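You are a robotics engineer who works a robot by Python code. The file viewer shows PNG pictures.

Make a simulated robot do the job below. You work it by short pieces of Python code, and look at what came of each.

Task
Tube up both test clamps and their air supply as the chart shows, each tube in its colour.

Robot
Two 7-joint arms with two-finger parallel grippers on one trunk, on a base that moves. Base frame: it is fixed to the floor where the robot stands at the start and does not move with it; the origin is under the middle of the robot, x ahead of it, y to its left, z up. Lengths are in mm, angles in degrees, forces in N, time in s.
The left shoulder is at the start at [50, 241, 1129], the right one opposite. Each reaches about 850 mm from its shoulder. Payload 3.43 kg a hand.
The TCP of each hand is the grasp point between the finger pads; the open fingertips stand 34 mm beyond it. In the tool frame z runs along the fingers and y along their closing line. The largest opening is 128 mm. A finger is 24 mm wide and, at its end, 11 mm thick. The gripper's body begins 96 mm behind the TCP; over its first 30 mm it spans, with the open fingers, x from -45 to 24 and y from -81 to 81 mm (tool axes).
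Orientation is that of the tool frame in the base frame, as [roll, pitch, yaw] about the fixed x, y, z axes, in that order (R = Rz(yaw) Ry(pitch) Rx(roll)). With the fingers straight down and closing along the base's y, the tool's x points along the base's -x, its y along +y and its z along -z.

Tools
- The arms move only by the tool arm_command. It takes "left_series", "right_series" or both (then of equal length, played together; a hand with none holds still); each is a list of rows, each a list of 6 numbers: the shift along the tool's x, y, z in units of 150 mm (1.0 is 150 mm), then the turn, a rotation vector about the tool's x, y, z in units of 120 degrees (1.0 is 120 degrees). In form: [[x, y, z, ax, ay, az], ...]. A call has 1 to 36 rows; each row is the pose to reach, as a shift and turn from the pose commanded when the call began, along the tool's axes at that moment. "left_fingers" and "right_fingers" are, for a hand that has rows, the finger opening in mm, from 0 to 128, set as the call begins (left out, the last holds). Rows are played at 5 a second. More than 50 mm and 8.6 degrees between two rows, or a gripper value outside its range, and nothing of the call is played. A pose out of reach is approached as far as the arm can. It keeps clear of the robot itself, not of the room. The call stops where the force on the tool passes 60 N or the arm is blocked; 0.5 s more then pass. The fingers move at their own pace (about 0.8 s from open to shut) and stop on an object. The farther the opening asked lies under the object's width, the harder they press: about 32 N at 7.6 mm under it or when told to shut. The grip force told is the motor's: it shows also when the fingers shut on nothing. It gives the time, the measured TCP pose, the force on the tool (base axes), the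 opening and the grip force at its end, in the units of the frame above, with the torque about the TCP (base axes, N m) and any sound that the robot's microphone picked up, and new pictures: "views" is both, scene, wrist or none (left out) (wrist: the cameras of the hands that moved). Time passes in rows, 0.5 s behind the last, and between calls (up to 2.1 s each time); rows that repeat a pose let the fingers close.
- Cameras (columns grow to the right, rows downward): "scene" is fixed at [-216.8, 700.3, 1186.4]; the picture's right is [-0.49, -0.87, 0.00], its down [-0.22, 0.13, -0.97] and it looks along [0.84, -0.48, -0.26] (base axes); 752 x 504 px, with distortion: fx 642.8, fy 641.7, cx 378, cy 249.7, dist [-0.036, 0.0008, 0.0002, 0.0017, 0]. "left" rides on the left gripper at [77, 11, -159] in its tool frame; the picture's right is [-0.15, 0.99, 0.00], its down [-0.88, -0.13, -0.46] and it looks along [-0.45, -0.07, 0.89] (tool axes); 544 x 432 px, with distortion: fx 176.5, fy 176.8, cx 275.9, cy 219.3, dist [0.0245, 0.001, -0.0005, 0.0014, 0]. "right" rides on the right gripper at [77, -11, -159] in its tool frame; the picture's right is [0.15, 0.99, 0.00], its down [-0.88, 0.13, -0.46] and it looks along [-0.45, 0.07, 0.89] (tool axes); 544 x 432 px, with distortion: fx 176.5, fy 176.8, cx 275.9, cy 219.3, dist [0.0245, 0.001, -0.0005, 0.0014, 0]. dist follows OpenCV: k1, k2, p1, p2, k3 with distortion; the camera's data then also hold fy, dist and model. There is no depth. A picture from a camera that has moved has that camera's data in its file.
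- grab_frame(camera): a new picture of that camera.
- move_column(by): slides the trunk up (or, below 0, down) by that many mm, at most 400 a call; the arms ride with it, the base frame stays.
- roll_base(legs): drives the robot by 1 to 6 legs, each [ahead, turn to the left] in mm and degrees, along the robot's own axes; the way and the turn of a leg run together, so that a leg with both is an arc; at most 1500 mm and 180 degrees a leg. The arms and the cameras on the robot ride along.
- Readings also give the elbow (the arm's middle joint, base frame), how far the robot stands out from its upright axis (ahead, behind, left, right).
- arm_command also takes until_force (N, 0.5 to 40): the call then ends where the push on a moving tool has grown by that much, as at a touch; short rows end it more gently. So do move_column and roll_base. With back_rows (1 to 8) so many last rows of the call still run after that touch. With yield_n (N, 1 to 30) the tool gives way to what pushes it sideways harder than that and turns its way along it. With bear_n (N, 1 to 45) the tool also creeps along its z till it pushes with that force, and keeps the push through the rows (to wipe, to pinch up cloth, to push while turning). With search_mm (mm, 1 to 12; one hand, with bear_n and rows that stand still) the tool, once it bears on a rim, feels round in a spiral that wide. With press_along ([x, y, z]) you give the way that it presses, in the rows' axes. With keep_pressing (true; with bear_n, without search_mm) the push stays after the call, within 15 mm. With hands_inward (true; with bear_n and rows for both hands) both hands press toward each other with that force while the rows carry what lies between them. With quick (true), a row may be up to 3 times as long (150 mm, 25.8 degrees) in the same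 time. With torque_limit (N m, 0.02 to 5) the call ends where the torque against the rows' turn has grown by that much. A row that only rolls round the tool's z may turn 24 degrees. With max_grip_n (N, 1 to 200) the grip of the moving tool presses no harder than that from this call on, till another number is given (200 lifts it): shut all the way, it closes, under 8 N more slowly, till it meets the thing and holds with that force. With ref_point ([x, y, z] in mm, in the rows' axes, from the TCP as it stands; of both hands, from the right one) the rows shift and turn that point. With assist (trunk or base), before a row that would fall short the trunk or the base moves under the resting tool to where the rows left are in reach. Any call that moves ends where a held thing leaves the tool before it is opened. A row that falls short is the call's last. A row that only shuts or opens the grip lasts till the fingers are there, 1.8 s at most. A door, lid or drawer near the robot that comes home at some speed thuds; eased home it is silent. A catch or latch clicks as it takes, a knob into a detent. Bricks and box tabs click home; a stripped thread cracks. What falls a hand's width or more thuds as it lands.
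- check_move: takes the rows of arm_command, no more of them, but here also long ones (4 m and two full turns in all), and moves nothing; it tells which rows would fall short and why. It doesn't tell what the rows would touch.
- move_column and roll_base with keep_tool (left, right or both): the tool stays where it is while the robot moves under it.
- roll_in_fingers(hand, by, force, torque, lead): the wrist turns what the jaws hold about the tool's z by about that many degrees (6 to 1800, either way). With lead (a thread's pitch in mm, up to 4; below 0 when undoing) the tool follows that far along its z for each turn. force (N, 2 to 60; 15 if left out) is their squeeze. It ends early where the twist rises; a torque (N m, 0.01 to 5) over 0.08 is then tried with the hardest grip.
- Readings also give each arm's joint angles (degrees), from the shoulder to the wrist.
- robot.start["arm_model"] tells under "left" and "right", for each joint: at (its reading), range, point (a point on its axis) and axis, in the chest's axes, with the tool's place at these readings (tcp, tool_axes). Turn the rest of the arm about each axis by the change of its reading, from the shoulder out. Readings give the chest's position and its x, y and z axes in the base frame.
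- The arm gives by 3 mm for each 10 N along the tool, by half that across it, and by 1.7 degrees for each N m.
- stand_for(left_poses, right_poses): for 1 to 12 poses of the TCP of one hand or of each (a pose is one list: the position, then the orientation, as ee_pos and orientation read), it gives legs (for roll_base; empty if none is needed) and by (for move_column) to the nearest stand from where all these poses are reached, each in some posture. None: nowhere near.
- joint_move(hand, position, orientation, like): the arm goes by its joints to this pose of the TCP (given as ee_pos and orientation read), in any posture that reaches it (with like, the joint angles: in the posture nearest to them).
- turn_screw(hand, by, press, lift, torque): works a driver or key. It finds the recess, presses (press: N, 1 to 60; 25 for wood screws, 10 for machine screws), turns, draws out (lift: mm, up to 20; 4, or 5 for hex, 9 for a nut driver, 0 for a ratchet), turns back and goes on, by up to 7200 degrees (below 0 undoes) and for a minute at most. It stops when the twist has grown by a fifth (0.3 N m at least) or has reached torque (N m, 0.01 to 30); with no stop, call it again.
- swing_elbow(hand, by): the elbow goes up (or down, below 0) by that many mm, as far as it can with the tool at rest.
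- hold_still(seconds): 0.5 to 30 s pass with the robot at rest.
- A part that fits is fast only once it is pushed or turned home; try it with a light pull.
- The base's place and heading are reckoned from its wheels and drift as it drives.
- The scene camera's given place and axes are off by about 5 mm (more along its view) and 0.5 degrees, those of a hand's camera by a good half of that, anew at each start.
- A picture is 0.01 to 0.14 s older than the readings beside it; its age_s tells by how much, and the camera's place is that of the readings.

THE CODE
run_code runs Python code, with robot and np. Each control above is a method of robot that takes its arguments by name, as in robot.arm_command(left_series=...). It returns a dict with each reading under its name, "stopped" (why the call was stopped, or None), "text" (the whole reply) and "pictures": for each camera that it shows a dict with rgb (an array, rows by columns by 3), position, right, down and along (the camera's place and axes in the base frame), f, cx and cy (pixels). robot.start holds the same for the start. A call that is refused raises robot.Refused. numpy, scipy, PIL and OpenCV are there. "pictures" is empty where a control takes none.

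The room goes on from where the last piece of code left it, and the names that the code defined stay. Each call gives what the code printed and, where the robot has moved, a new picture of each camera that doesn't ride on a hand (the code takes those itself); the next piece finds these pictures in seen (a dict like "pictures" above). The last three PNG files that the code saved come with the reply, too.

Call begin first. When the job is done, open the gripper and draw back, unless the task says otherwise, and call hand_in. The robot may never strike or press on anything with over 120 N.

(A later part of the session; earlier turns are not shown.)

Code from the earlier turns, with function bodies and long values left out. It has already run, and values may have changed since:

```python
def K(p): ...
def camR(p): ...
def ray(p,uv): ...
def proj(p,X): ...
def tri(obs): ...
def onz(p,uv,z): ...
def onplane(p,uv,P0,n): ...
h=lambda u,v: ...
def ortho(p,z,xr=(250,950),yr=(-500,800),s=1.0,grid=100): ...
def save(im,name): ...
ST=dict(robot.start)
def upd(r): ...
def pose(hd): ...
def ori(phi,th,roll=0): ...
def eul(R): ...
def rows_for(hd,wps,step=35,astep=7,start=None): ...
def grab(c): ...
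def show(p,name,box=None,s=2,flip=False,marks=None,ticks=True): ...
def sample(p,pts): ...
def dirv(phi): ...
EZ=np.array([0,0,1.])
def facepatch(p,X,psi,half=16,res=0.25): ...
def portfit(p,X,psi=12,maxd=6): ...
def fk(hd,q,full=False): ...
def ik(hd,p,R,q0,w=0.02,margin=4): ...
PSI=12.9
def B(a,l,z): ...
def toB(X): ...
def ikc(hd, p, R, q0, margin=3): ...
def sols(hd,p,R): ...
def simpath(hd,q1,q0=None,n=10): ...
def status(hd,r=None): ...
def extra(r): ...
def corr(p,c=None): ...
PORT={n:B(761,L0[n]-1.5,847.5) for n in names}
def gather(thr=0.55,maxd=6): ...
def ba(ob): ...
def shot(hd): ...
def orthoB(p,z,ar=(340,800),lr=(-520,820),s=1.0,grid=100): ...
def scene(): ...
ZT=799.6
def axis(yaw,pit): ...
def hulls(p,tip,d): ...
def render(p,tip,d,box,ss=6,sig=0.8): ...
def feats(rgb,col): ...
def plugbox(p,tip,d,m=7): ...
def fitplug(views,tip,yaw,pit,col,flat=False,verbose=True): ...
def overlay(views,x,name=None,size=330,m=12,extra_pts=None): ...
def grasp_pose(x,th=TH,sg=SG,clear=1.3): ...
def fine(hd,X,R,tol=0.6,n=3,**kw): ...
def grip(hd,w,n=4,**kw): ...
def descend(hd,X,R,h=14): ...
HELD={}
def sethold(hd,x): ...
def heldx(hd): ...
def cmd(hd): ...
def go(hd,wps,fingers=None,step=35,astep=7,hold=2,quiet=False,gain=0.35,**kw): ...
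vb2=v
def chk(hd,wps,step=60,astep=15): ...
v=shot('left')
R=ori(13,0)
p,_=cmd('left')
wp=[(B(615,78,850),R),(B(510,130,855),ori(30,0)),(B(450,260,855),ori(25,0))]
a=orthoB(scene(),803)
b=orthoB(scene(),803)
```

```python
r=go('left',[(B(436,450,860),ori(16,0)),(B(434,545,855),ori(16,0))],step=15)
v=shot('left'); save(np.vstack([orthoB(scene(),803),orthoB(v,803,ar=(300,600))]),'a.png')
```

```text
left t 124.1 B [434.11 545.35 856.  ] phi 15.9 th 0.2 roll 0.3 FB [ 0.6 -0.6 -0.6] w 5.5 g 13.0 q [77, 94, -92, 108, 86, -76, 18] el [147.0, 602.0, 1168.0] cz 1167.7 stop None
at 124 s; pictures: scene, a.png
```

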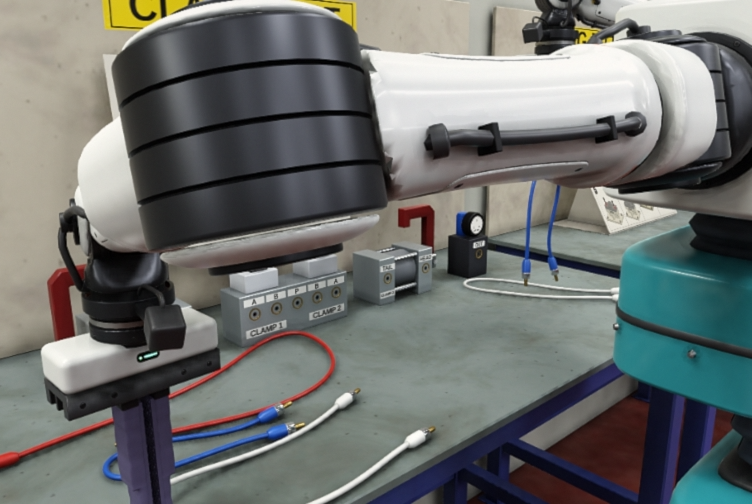

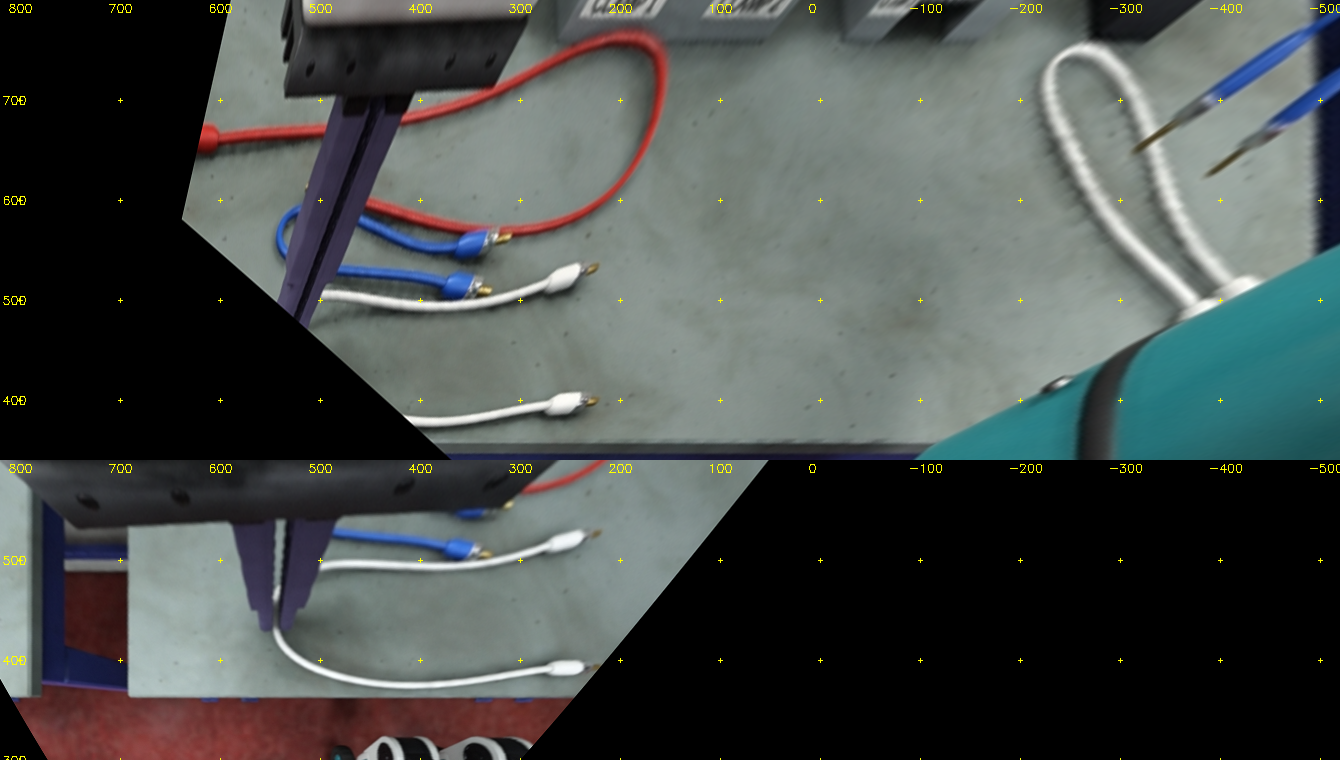

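```python
R=ori(16,0)
r=go('left',[(B(440,545,842),R),(B(440,545,835.5),R)],step=5,until_force=3)
grip('left',28)
r=go('left',[(B(440,545,900),R),(B(560,330,1000),ori(13,15))])
v=shot('left'); save(np.vstack([orthoB(scene(),803),orthoB(v,803,ar=(300,700))]),'a.png')
```

```text
left t 125.8 B [442.   546.21 835.  ] phi 15.8 th -0.3 roll -0.1 FB [ 0.4 -0.5 -0.1] w 5.5 g 13.9 q [75, 92, -93, 105, 86, -72, 18] el [161.0, 601.0, 1164.0] cz 1167.7 stop None
left t 127.2 B [442.09 546.19 835.1 ] phi 15.8 th -0.3 roll -0.1 FB [ 0.5 -0.4 -0.1] w 27.5 g 0.1 q [75, 92, -93, 105, 86, -72, 18] el [161.0, 601.0, 1164.0] cz 1167.7 stop None
left t 129.9 B [ 558.86  326.78 1001.6 ] phi 13.0 th 15.0 roll 0.2 FB [-0.1  1.4 -0.2] w 27.5 g 0.1 q [87, 62, -74, 116, 82, -93, 53] el [312.0, 551.0, 1165.0] cz 1167.7 stop None
at 130 s; pictures: scene, a.png
```

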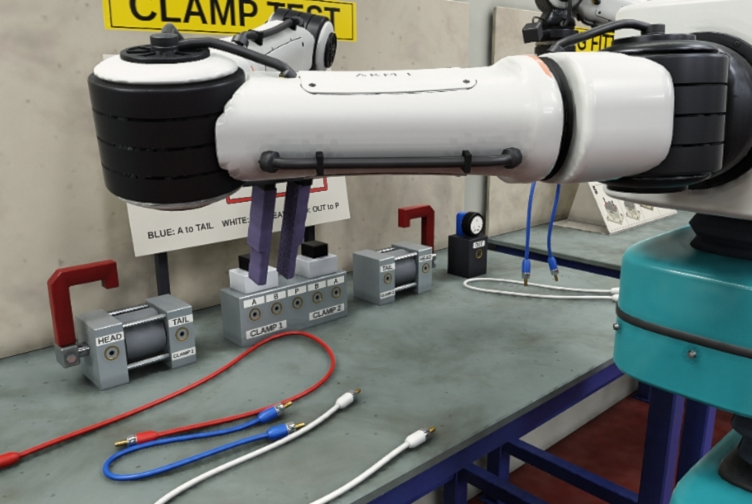

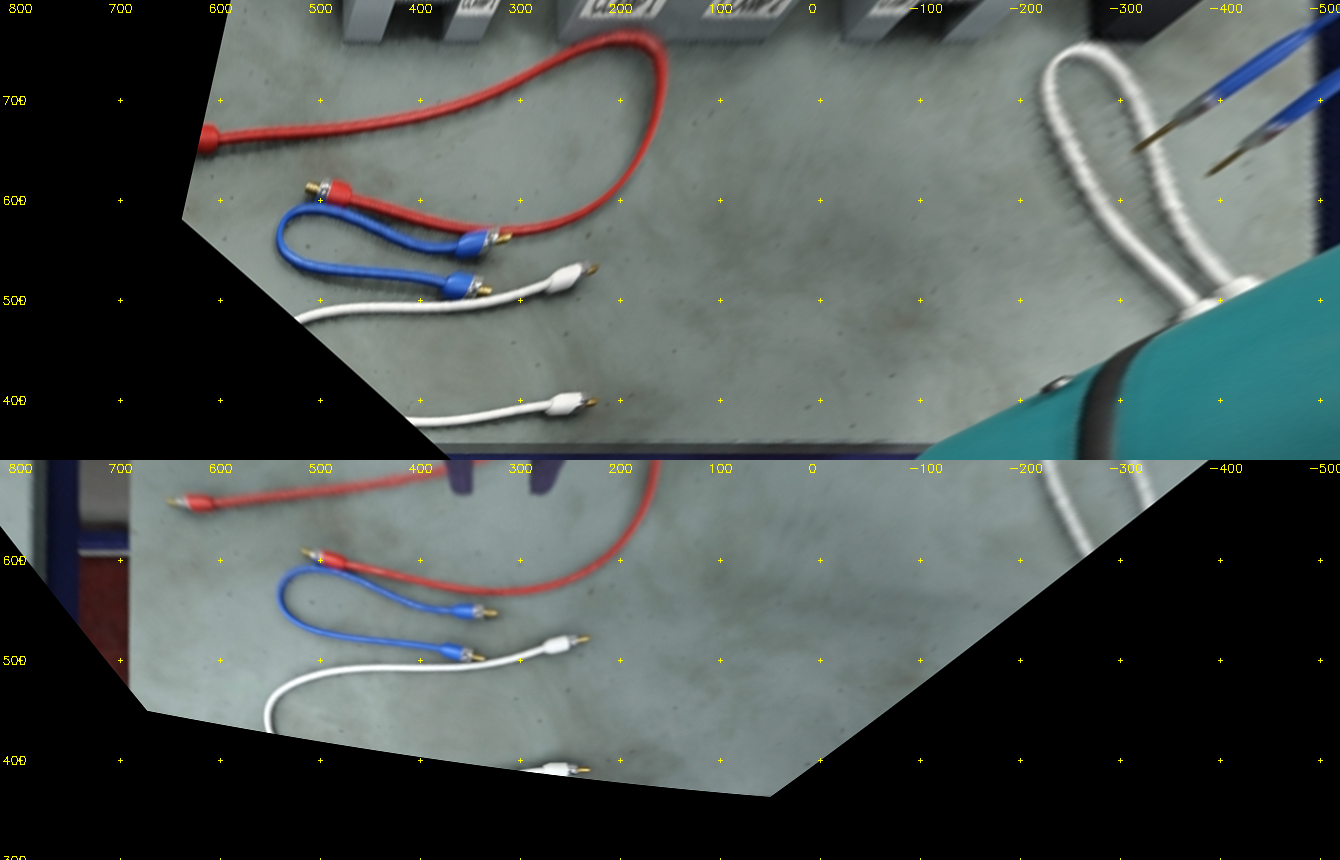

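```python
r=go('left',[(B(560,400,1000),ori(13,15))],quiet=True)
R=ori(-77,0)
wp=[(B(640,-100,1095),R),(B(660,0,1085),R)]
wp2=[(B(655,0,1055),R),(B(605,0,1028),R),(B(545,0,978),R),(B(485,0,910),R),(B(455,0,865),R)]
r=chk('right',wp+wp2)
if 'every row is in reach' in r['text']:
    r=go('right',wp,step=15,hold=6)
    r=go('right',wp2,step=12)
save(orthoB(scene(),803),'a.png')
```

```text
every row is in reach
right t 135.7 B [ 659.45   -1.77 1083.1 ] phi -76.9 th -0.0 roll 0.1 FB [0.1 0.3 0. ] w 5.6 g 13.6 q [106, 5, -90, 51, -78, 102, -43] el [445.0, -202.0, 1256.0] cz 1167.7 stop None
right t 142.2 B [455.86   1.57 865.4 ] phi -76.9 th -0.0 roll 0.1 FB [ 0.4  0.2 -0.4] w 5.6 g 13.2 q [90, 22, -103, 113, -95, 78, 1] el [445.0, -292.0, 1165.0] cz 1170.1 stop None
at 142 s; pictures: scene, a.png
```

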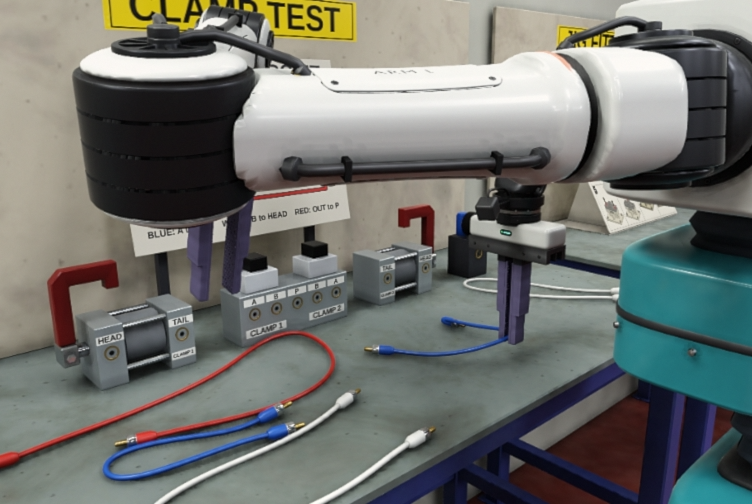

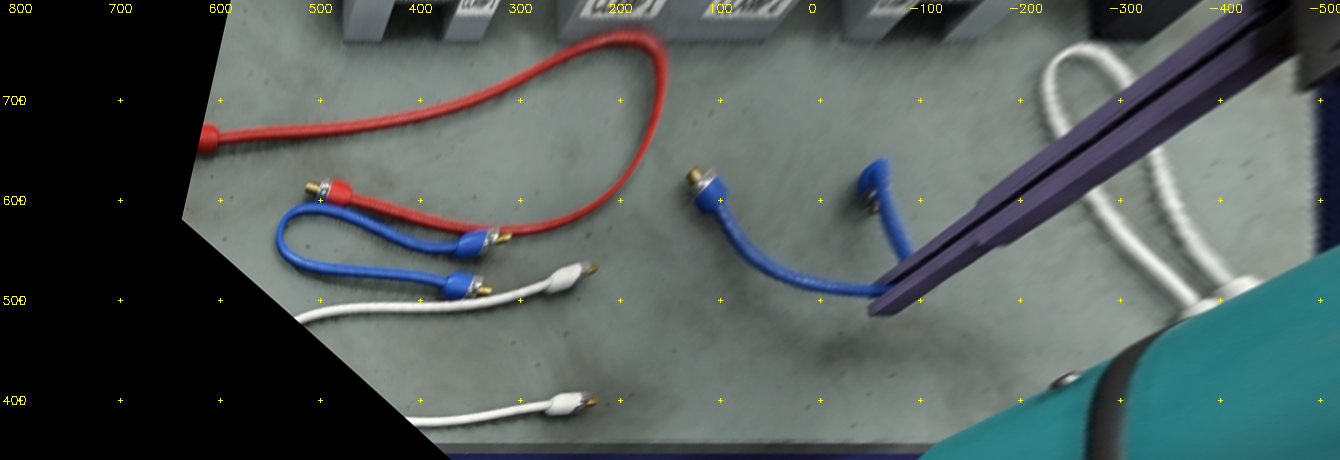

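```python
v=shot('right'); show(v,'a.png',box=(100,50,544,280),s=3); show(scene(),'b.png',box=(350,280,560,380),s=5)
```

```text
at 142 s; pictures: a.png, b.png
```

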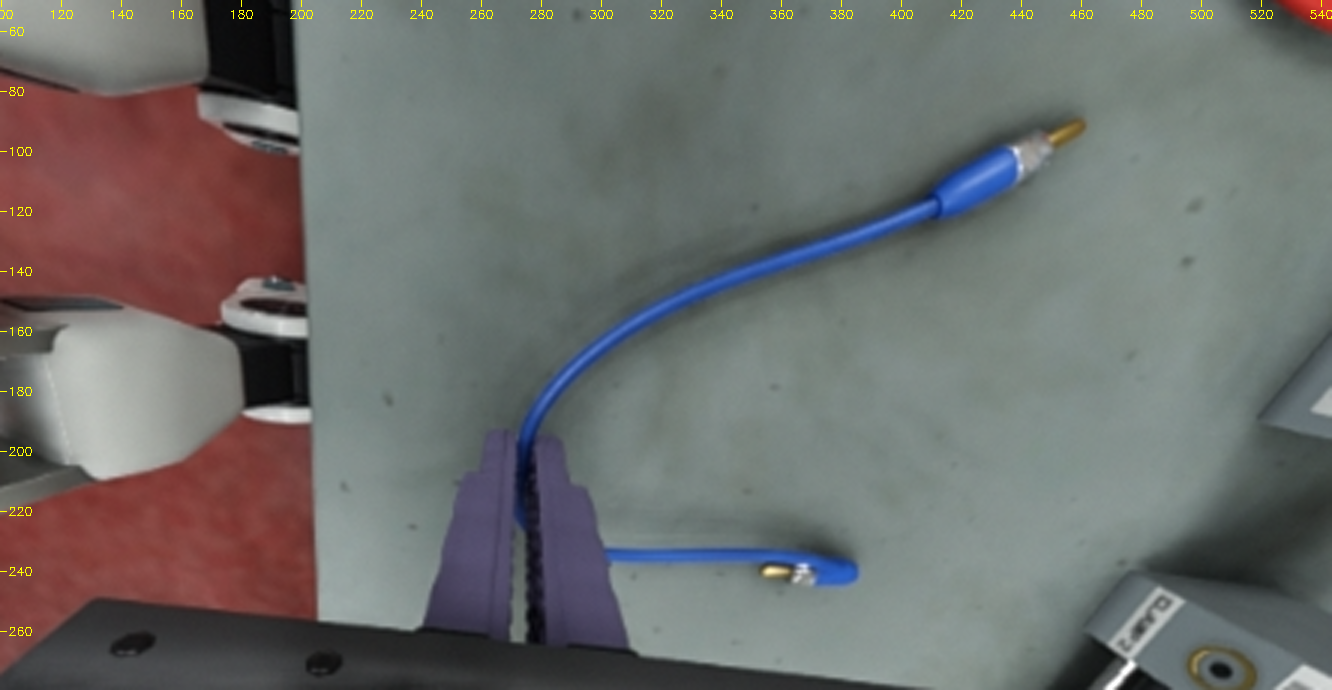

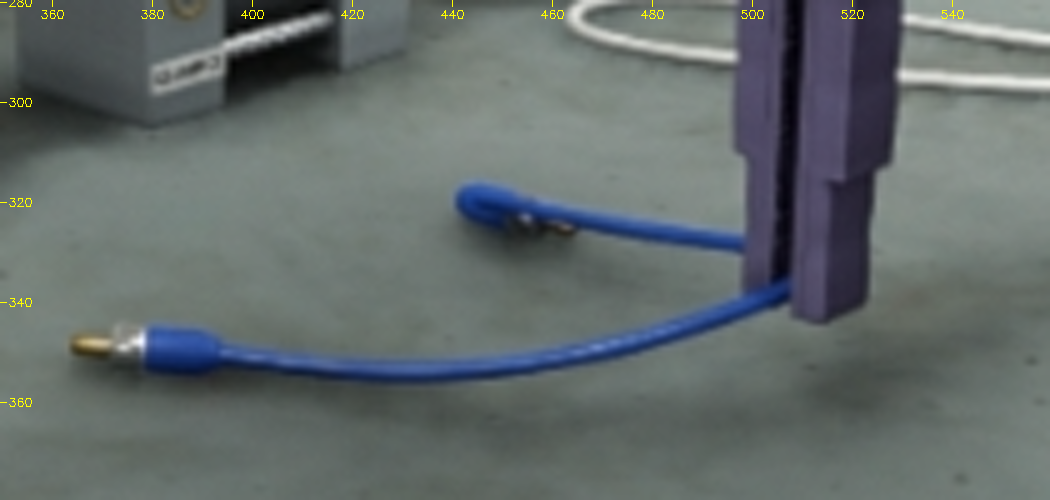

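```python
R=ori(-77,0)
r=go('right',[(B(500,0,950),R),(B(580,0,1040),R),(B(660,0,1085),R)],step=14,hold=6)
r=go('left',[(B(580,300,930),ori(-60,40))],quiet=True)
v=shot('left'); SC=scene(); show(v,'a.png',box=(100,100,444,280),s=3); show(SC,'b.png',box=(350,180,560,340),s=4)
```

```text
right t 148.1 B [ 659.4     0.71 1085.9 ] phi -76.9 th -0.0 roll 0.1 FB [-0.8 -0.2 -0.9] w 5.6 g 13.5 q [106, 5, -89, 51, -79, 102, -43] el [445.0, -202.0, 1256.0] cz 1170.1 stop None
at 153 s; pictures: scene, a.png, b.png
```

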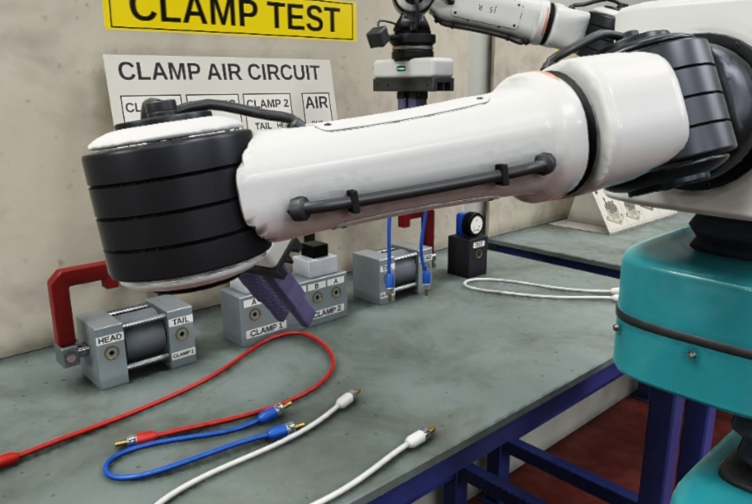

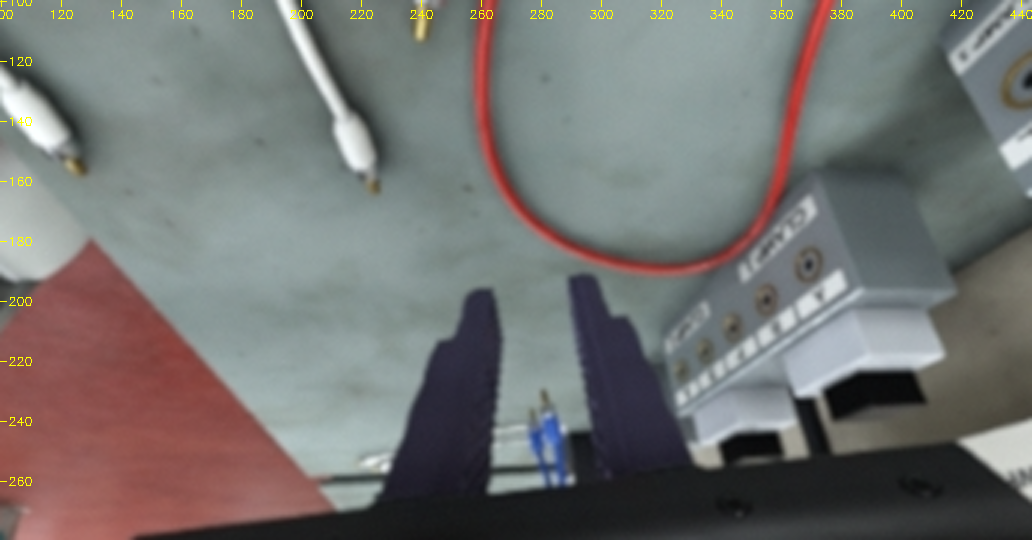

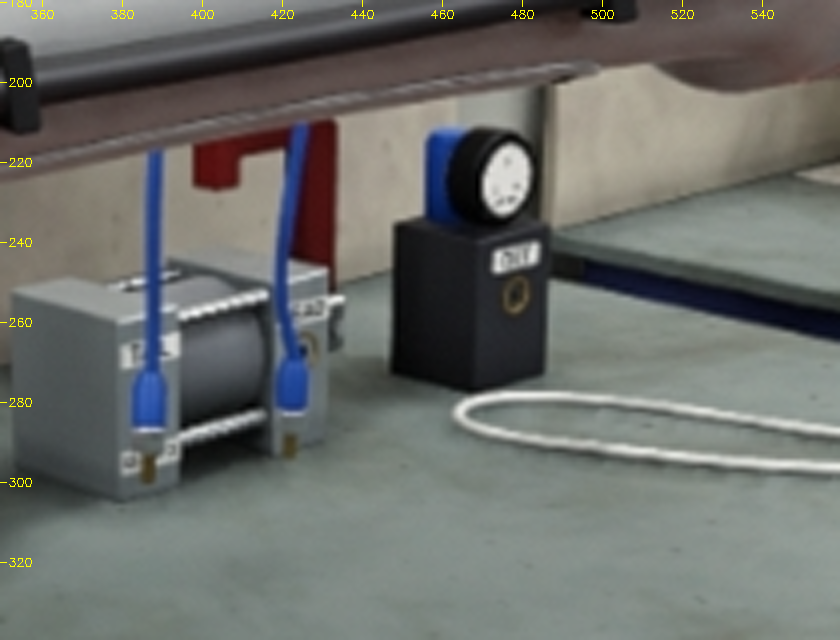

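```python
t1,e1=tri([(SC,(386.5,300)),(v,(281,230))]); t2,e2=tri([(SC,(422,294)),(v,(277,236))]); print(toB(t1),e1,toB(t2),e2)
r=go('left',[(B(560,400,1000),ori(13,15))],quiet=True)
zt=max(t1[2],t2[2]); z0=1085-(zt-ZT); print(z0)
R=ori(-77,0)
r=go('right',[(B(690,0,z0+14),R)],step=10,hold=8)
r=go('right',[(B(660,0,z0-2),R),(B(620,0,z0-16),R),(B(580,0,z0-40),R)],step=8)
show(scene(),'b.png',box=(350,200,560,380),s=4)
```

```text
[641.93  70.31 862.6 ] [[-0.1, 0.5], [0.1, 0.3]] [651.61 -20.19 848.96] [[-0.1, 1.0], [0.1, 0.6]]
1021.9977413507681
right t 161.2 B [ 688.67   -0.05 1035.6 ] phi -76.9 th -0.0 roll 0.1 FB [ 0.9  0.5 -0.7] w 5.6 g 13.1 q [101, 1, -92, 41, -81, 98, -49] el [451.0, -178.0, 1225.0] cz 1167.7 stop None
right t 165.5 B [579.1   -1.42 980.7 ] phi -77.0 th -0.0 roll 0.1 FB [ 0.7 -0.9 -0.2] w 5.6 g 13.4 q [100, 18, -94, 85, -81, 90, -23] el [444.0, -269.0, 1214.0] cz 1167.4 stop None
at 166 s; pictures: scene, b.png
```

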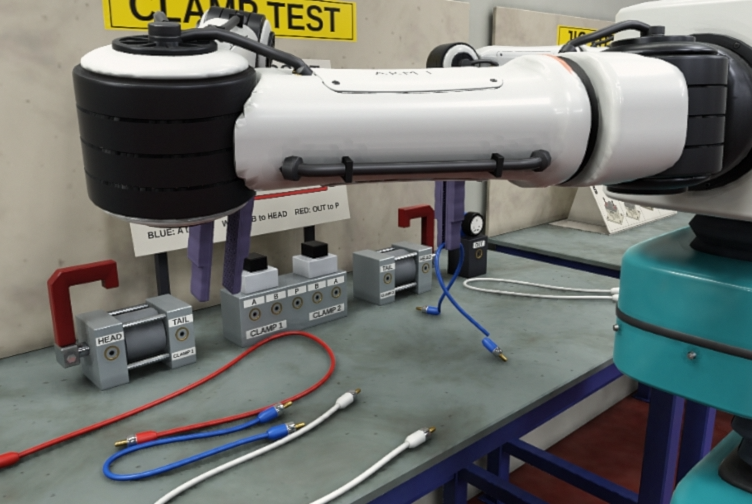

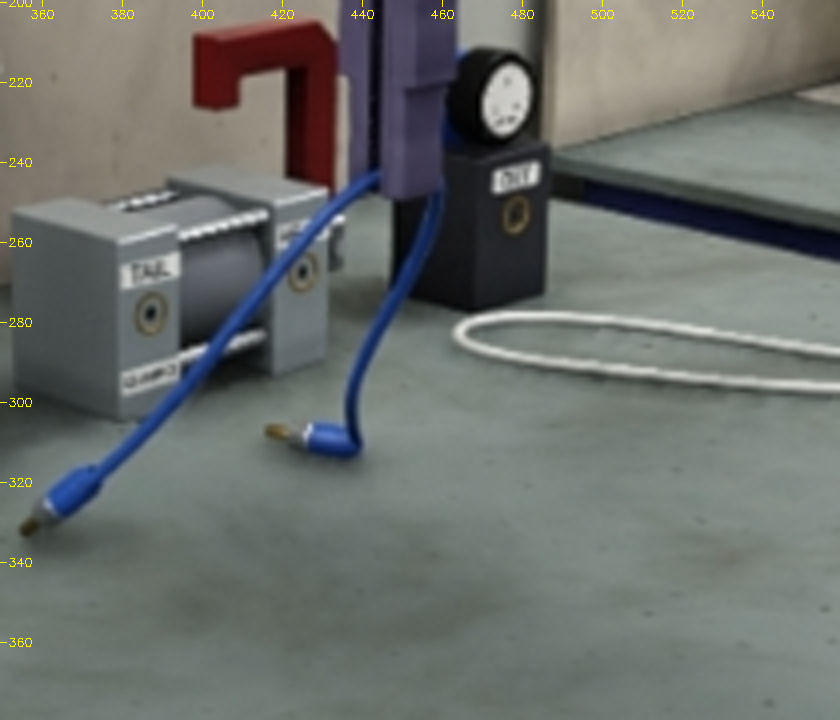

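```python
R=ori(-77,0)
r=go('right',[(B(580,0,1060),R),(B(600,-20,1080),R)],step=14)
wp=[(B(600,-20,1080),ori(-167,0)),(B(600,-20,1080),ori(-257,0))]
r=chk('right',wp+[(B(680,0,1050),ori(-257,0)),(B(450,0,840),ori(-257,0))])
if 'every row is in reach' in r['text']:
    r=go('right',wp,astep=6,hold=6)
show(scene(),'b.png',box=(350,200,560,380),s=4)
```

```text
right t 169.2 B [ 600.81  -19.52 1080.1 ] phi -77.0 th -0.0 roll 0.0 FB [ 0.1 -0.2 -0.6] w 5.6 g 13.5 q [107, 17, -89, 75, -75, 100, -30] el [438.0, -265.0, 1261.0] cz 1167.4 stop None
every row is in reach
Traceback (most recent call last):
  File "code39", line 7, in <module>
    r=go('right',wp,astep=6,hold=6)
  File "code24", line 6, in go
    assert len(rows)<=36,len(rows)
           ^^^^^^^^^^^^^
AssertionError: 38
at 170 s; pictures: scene
```

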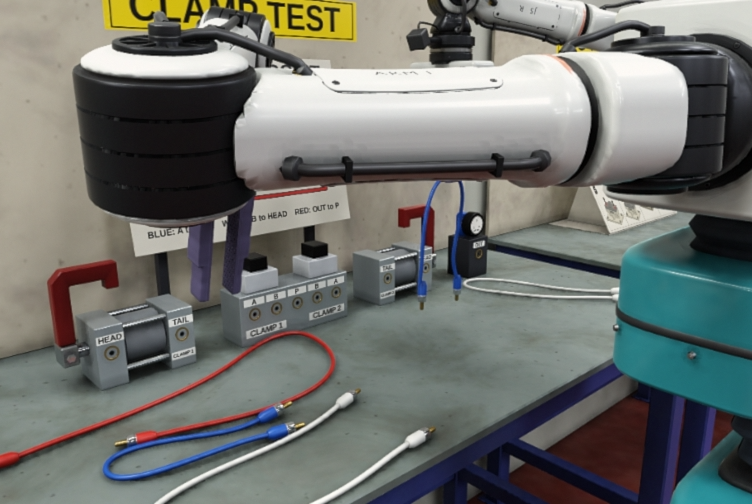

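```python
r=go('right',wp[:1],astep=6,hold=0,quiet=True,gain=0); r=go('right',wp[1:],astep=6,hold=4)
R=ori(-257,0)
r=go('right',[(B(670,10,1050),R)],step=10,hold=8)
r=go('right',[(B(640,10,1028),R),(B(600,10,1010),R),(B(560,10,985),R)],step=8)
show(scene(),'b.png',box=(320,200,560,380),s=3)
```

```text
right t 180.3 B [ 600.95  -19.35 1080.3 ] phi 103.1 th -0.2 roll 0.2 FB [ 0.4 -1.1  0. ] w 5.6 g 13.6 q [118, 15, -106, 75, -62, 90, 146] el [419.0, -257.0, 1307.0] cz 1170.6 stop None
right t 184.1 B [ 671.09    9.21 1050.1 ] phi 102.8 th 0.2 roll -0.0 FB [ 0.9 -0.3 -1.9] w 5.6 g 13.6 q [110, 2, -107, 48, -64, 92, 134] el [444.0, -184.0, 1268.0] cz 1170.6 stop None
right t 188.3 B [560.28  10.48 984.3 ] phi 102.8 th 0.2 roll -0.0 FB [-0.  -0.2  0. ] w 5.6 g 13.1 q [113, 15, -110, 89, -67, 77, 158] el [432.0, -256.0, 1280.0] cz 1167.5 stop None
at 189 s; pictures: scene, b.png
```

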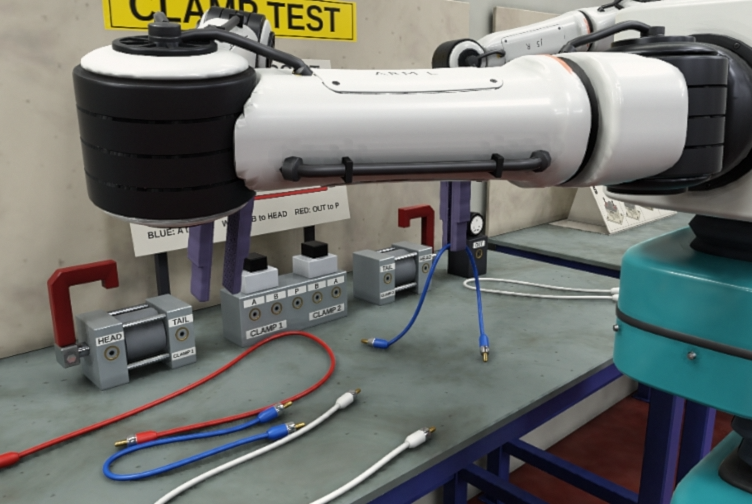

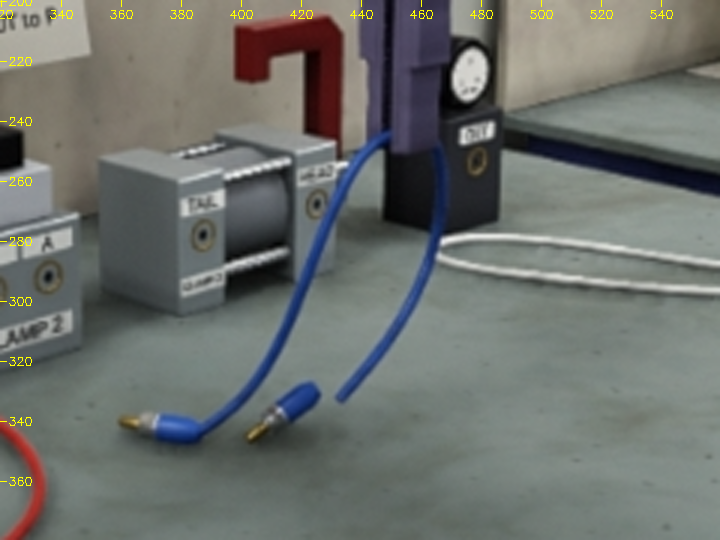

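```python
ims=[]
for i in range(3):
    ims.append(show(scene(),None,box=(340,230,540,380),s=2)); r=upd(robot.hold_still(seconds=0.5))
save(np.hstack(ims),'a.png'); v=shot('right'); show(v,'b.png',box=(100,50,544,280),s=2)
```

```text
at 193 s; pictures: scene, a.png, b.png
```

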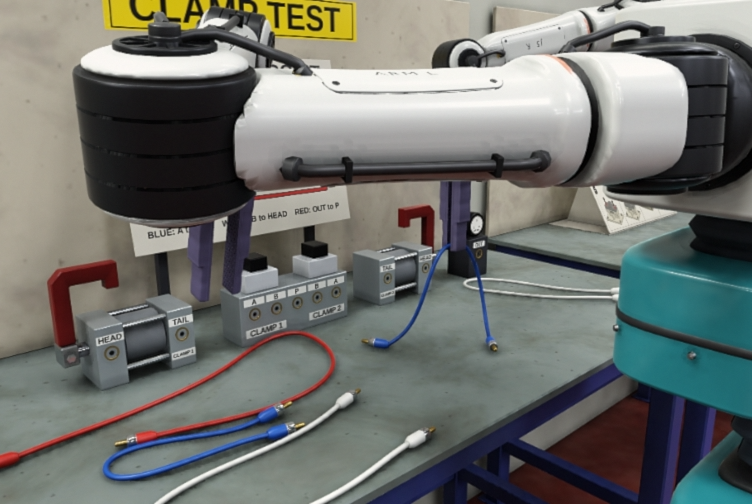

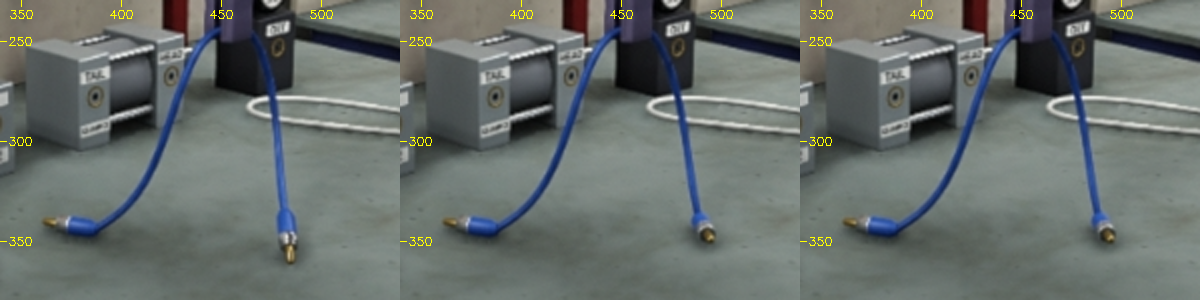

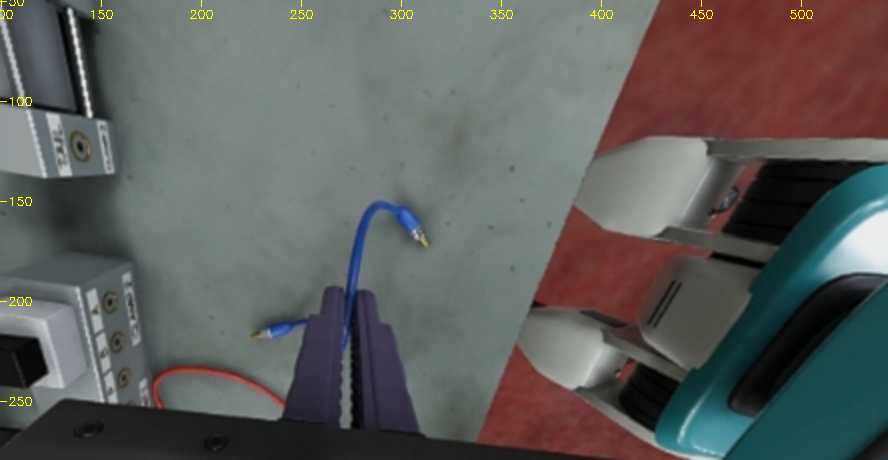

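```python
R=ori(-257,0)
r=go('right',[(B(570,10,1062),R),(B(692,5,1055),R)],step=12,hold=10)
r=go('right',[(B(692,5,1038),R),(B(640,5,1029),R),(B(595,5,1018),R),(B(545,5,1003),R),(B(495,5,975),R),(B(455,5,930),R),(B(430,5,880),R),(B(422,5,852),R)],step=14,hold=3)
v=shot('right'); show(v,'b.png',box=(50,50,494,280),s=2)
```

```text
right t 198.3 B [ 692.8     5.88 1055.6 ] phi 103.1 th -0.2 roll -0.1 FB [ 0.   0.1 -0.6] w 5.6 g 13.3 q [109, -3, -108, 37, -64, 94, 127] el [445.0, -159.0, 1258.0] cz 1167.5 stop None
right t 205.5 B [421.88   3.71 854.1 ] phi 103.1 th 0.2 roll 0.2 FB [-0.6  0.1  0.4] w 5.6 g 13.8 q [130, -9, -144, 118, -56, 26, 174] el [392.0, -135.0, 1351.0] cz 1169.2 stop None
at 206 s; pictures: scene, b.png
```

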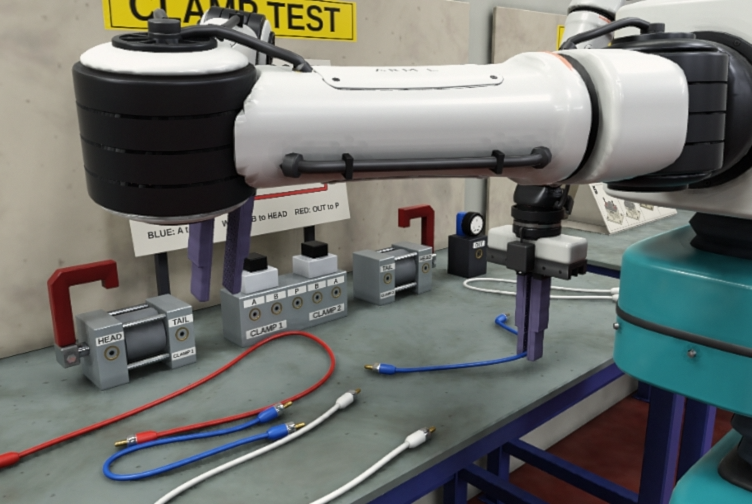

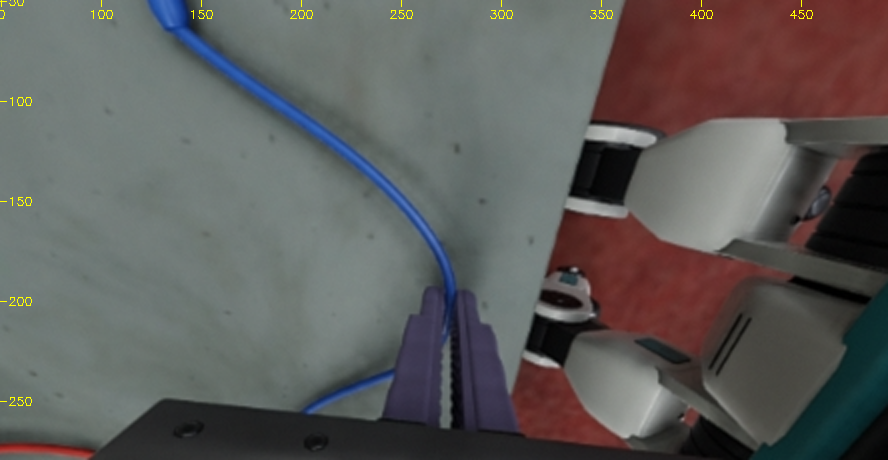

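```python
R=ori(-257,0)
r=go('right',[(B(422,5,838),R)],step=5,until_force=3)
grip('right',30)
r=go('right',[(B(430,0,900),R),(B(520,-100,960),ori(-190,0))],hold=0,gain=0,quiet=True)
r=go('right',[(B(560,-120,970),ori(-100,0)),(B(580,-120,960),ori(-20,15))])
v=shot('right'); SC=scene(); save(np.vstack([orthoB(SC,803),orthoB(v,803,ar=(340,700))]),'a.png')
```

```text
right t 206.8 B [420.52   4.94 839.8 ] phi 103.1 th 0.2 roll 0.2 FB [ 0.8 -0.4 -0.3] w 5.6 g 13.7 q [129, -12, -146, 117, -56, 23, 174] el [392.0, -120.0, 1345.0] cz 1169.2 stop None
right t 208.2 B [420.37   5.18 839.7 ] phi 103.1 th -0.2 roll -0.2 FB [-0.4 -0.3 -0.1] w 29.5 g 0.1 q [130, -12, -146, 118, -55, 23, 174] el [388.0, -117.0, 1348.0] cz 1169.2 stop None
right t 216.5 B [ 579.92 -120.1   959.3 ] phi -20.0 th 15.2 roll -0.2 FB [-0.2  0.3 -0.8] w 29.5 g 0.0 q [115, 32, -116, 107, -88, 76, -76] el [400.0, -344.0, 1271.0] cz 1167.4 stop None
at 217 s; pictures: scene, a.png
```

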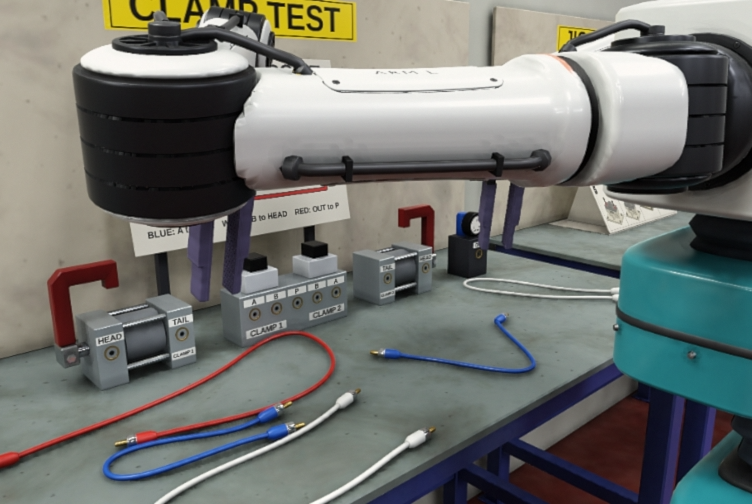

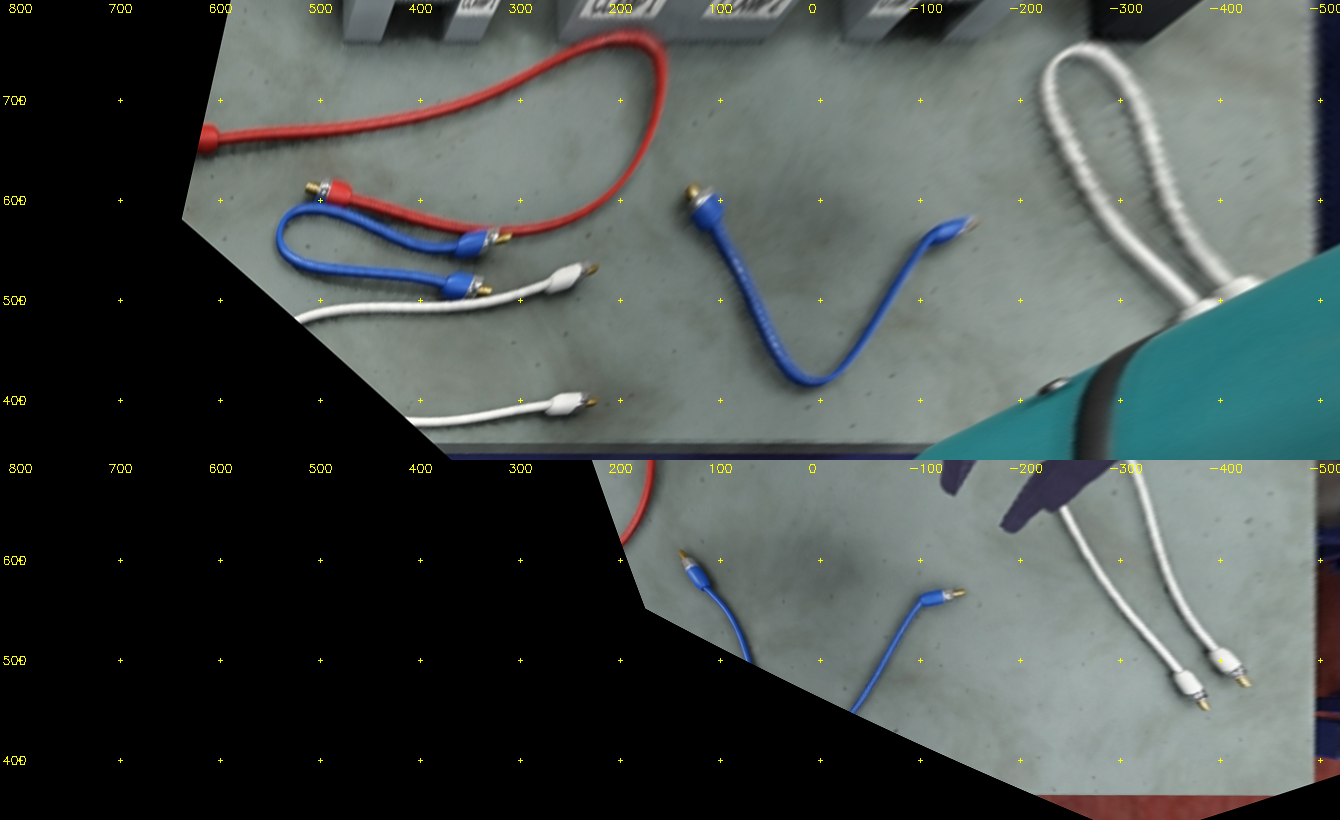

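```python
def inview(p,X,m=25):
    c=(X-p['position'])@camR(p)
    if c[2]<=0: return False
    uv=proj(p,X); H,W=p['rgb'].shape[:2]; return m<uv[0]<W-m and m<uv[1]<H-m
def hover(hd,tipB,yaw,col,views,w=36,pit=0,via=(),h=55):
    x=np.r_[B(*tipB),yaw,pit]
    x=fitplug(views,x[:3],x[3],x[4],col,flat=len(views)<2)
    X,R=grasp_pose(x)
    go(hd,list(via)+[(X+h*EZ,R)],fingers=w,max_grip_n=200)
    v=shot(hd); vs=[v]+list(views)
    x=fitplug(vs,x[:3],x[3],x[4],col); overlay(vs,x,'a.png',size=280); return x
va=v
x=hover('right',(568,-145,807),-70,'blue',[va,SC])
```

```text
blue tipB [ 568.82 -144.22  804.88] yaw -60.0 pitch -3.9 z of body 807.0
right t 218.2 B [ 559.35 -110.05  891.6 ] phi -60.0 th 11.3 roll -0.3 FB [-0.2  0.1  0.4] w 35.5 g 0.0 q [107, 26, -120, 101, -85, 75, -37] el [422.0, -315.0, 1243.0] cz 1168.1 stop None
blue tipB [ 568.55 -144.78  804.83] yaw -61.1 pitch -4.5 z of body 807.2
at 218 s; pictures: scene, a.png
```

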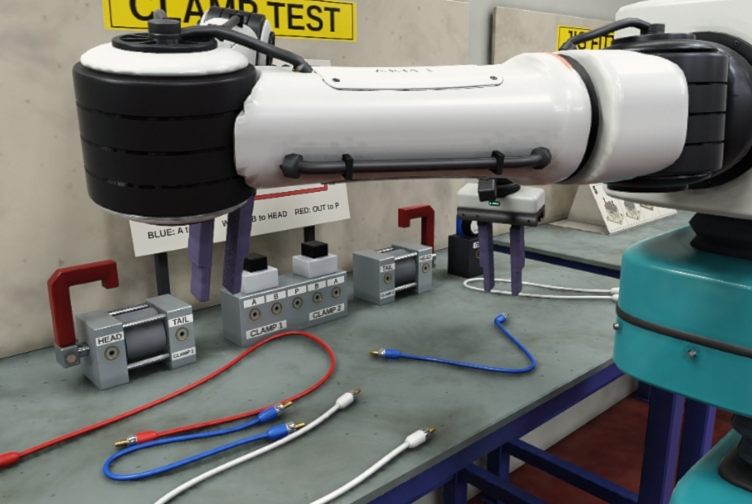

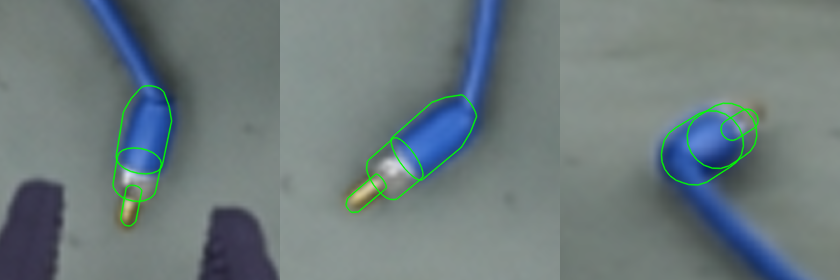

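```python
def pick(hd,x,col):
    X,R=grasp_pose(x)
    go(hd,[(X+14*EZ,R)],step=20,quiet=True)
    r=go(hd,[(X,R)],step=4,until_force=4)
    v0=shot(hd); grip(hd,0,max_grip_n=200)
    p,R=cmd(hd); t=R.T@(x[:3]-p); d=R.T@axis(x[3],x[4]); print('in hand: tip',t,'d',d)
    t[1]=0; d[1]=0; d/=np.linalg.norm(d); HELD[hd]=(t,d)
    return v0
def insert_pose(hd,port,gap,off=(0,0)):
    t,d=HELD[hd]; th=np.degrees(np.arctan2(d[2],-d[0])); R=ori(PSI,th)
    tip=PORT[port]-gap*dirv(PSI)+off[0]*dirv(PSI+90)+off[1]*EZ
    return tip-R@t,R
x=fitplug([shot('right'),va,SC],x[:3],x[3],0,'blue',flat=True)
v0=pick('right',x,'blue'); xx=heldx('right'); v1_=shot('right')
a=overlay([v0,v1_],xx,size=280)
p,R=cmd('right'); X,R2=insert_pose('right','T2',45)
r=go('right',[(p+45*EZ,R),(X,R2)],step=15,astep=5)
v=shot('right'); b=overlay([v,scene()],heldx('right'),size=280,m=25,extra_pts=PORT['T2']); save(np.hstack([a,b]),'a.png')
```

```text
blue tipB [ 568.54 -144.77  806.76] yaw -61.1 pitch -0.2 z of body 806.8
right t 220.7 B [ 557.2  -108.23  837.6 ] phi -61.5 th 14.7 roll -0.0 FB [ 0.2 -0.2 -0.1] w 35.5 g 0.2 q [101, 21, -124, 97, -91, 72, -31] el [440.0, -288.0, 1214.0] cz 1168.1 stop None
right t 222.3 B [ 556.95 -107.96  837.5 ] phi -61.4 th 15.1 roll 0.1 FB [ 0.3 -0.2 -0.4] w 12.8 g 31.8 q [101, 21, -124, 98, -91, 72, -30] el [440.0, -291.0, 1217.0] cz 1168.0 stop None
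in hand: tip [-29.04   0.38  39.05] d [-0.97  0.    0.26]
right t 226.5 B [679.07 -42.88 879.9 ] phi 12.9 th 15.5 roll -0.1 FB [-0.6 -0.6 -0.2] w 12.7 g 32.0 q [99, 17, -116, 79, -91, 62, -117] el [444.0, -271.0, 1208.0] cz 1168.4 stop None
at 227 s; pictures: scene, a.png
```

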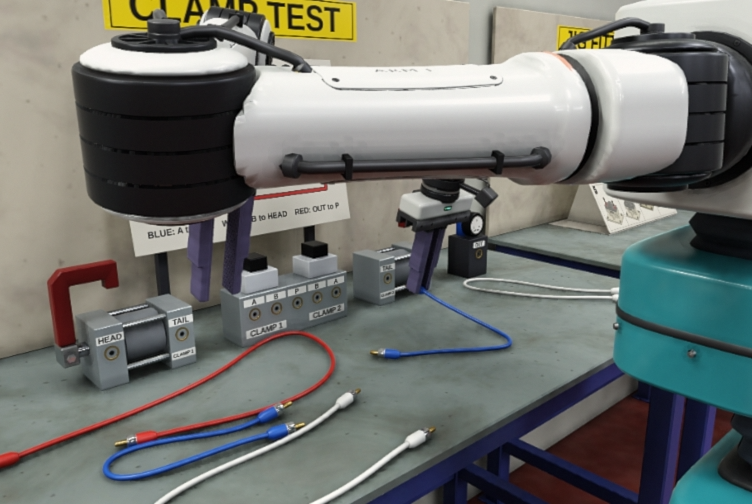

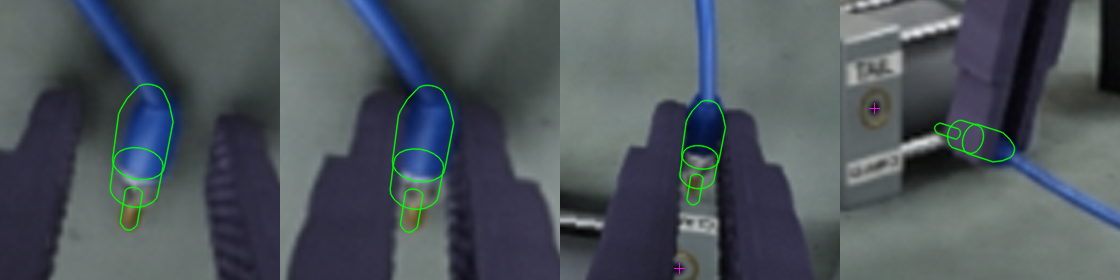

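```python
a=show(v,None,box=(250,180,305,260),s=6); b=show(scene(),None,box=(380,250,460,330),s=6)
r=go('left',[(B(600,220,940),ori(-50,30)),(B(660,110,890),ori(-70,45))],fingers=90)
vl=shot('left'); uv=proj(vl,heldx('right')[:3]); c=show(vl,None,box=(uv[0]-40,uv[1]-40,uv[0]+40,uv[1]+40),s=6,marks=[uv,proj(vl,PORT['T2'])])
save(np.hstack([a,b,c]),'a.png')
```

```text
left t 230.0 B [659.56 109.82 890.6 ] phi -69.9 th 45.2 roll 0.1 FB [ 0.2 -0.7 -0.6] w 89.7 g 0.1 q [65, 35, -70, 77, 104, -59, -54] el [392.0, 451.0, 1063.0] cz 1167.7 stop None
at 230 s; pictures: scene, a.png
```

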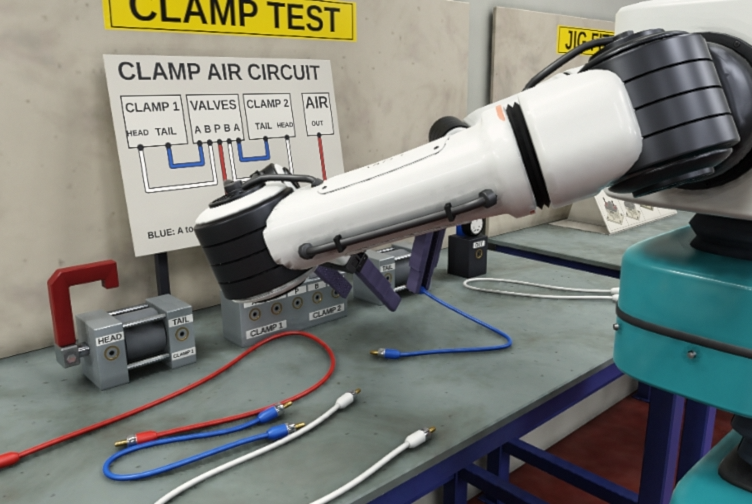

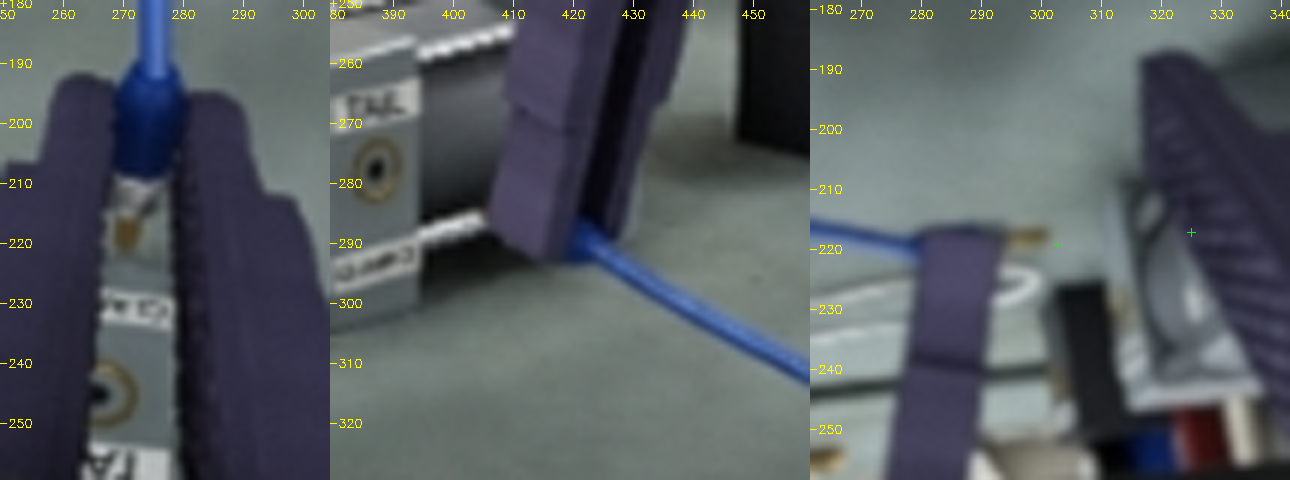

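```python
v=shot('right')
tp,e=tri([(v,(270.3,221.3)),(vl,(300.7,217.7))]); print('tip',toB(tp),e,'pred',toB(heldx('right')[:3]))
p,R=pose('right'); print('tool frame',R.T@(tp-p))
save(np.hstack([show(v,None,box=(258,183,292,228),s=14),show(vl,None,box=(262,197,312,242),s=14)]),'a.png')
```

```text
tip [714.62 -43.82 846.57] [[0.1, -0.6], [0.3, 0.2]] pred [717.39 -43.01 849.86]
tool frame [-25.49  -0.81  41.49]
at 230 s; pictures: a.png
```

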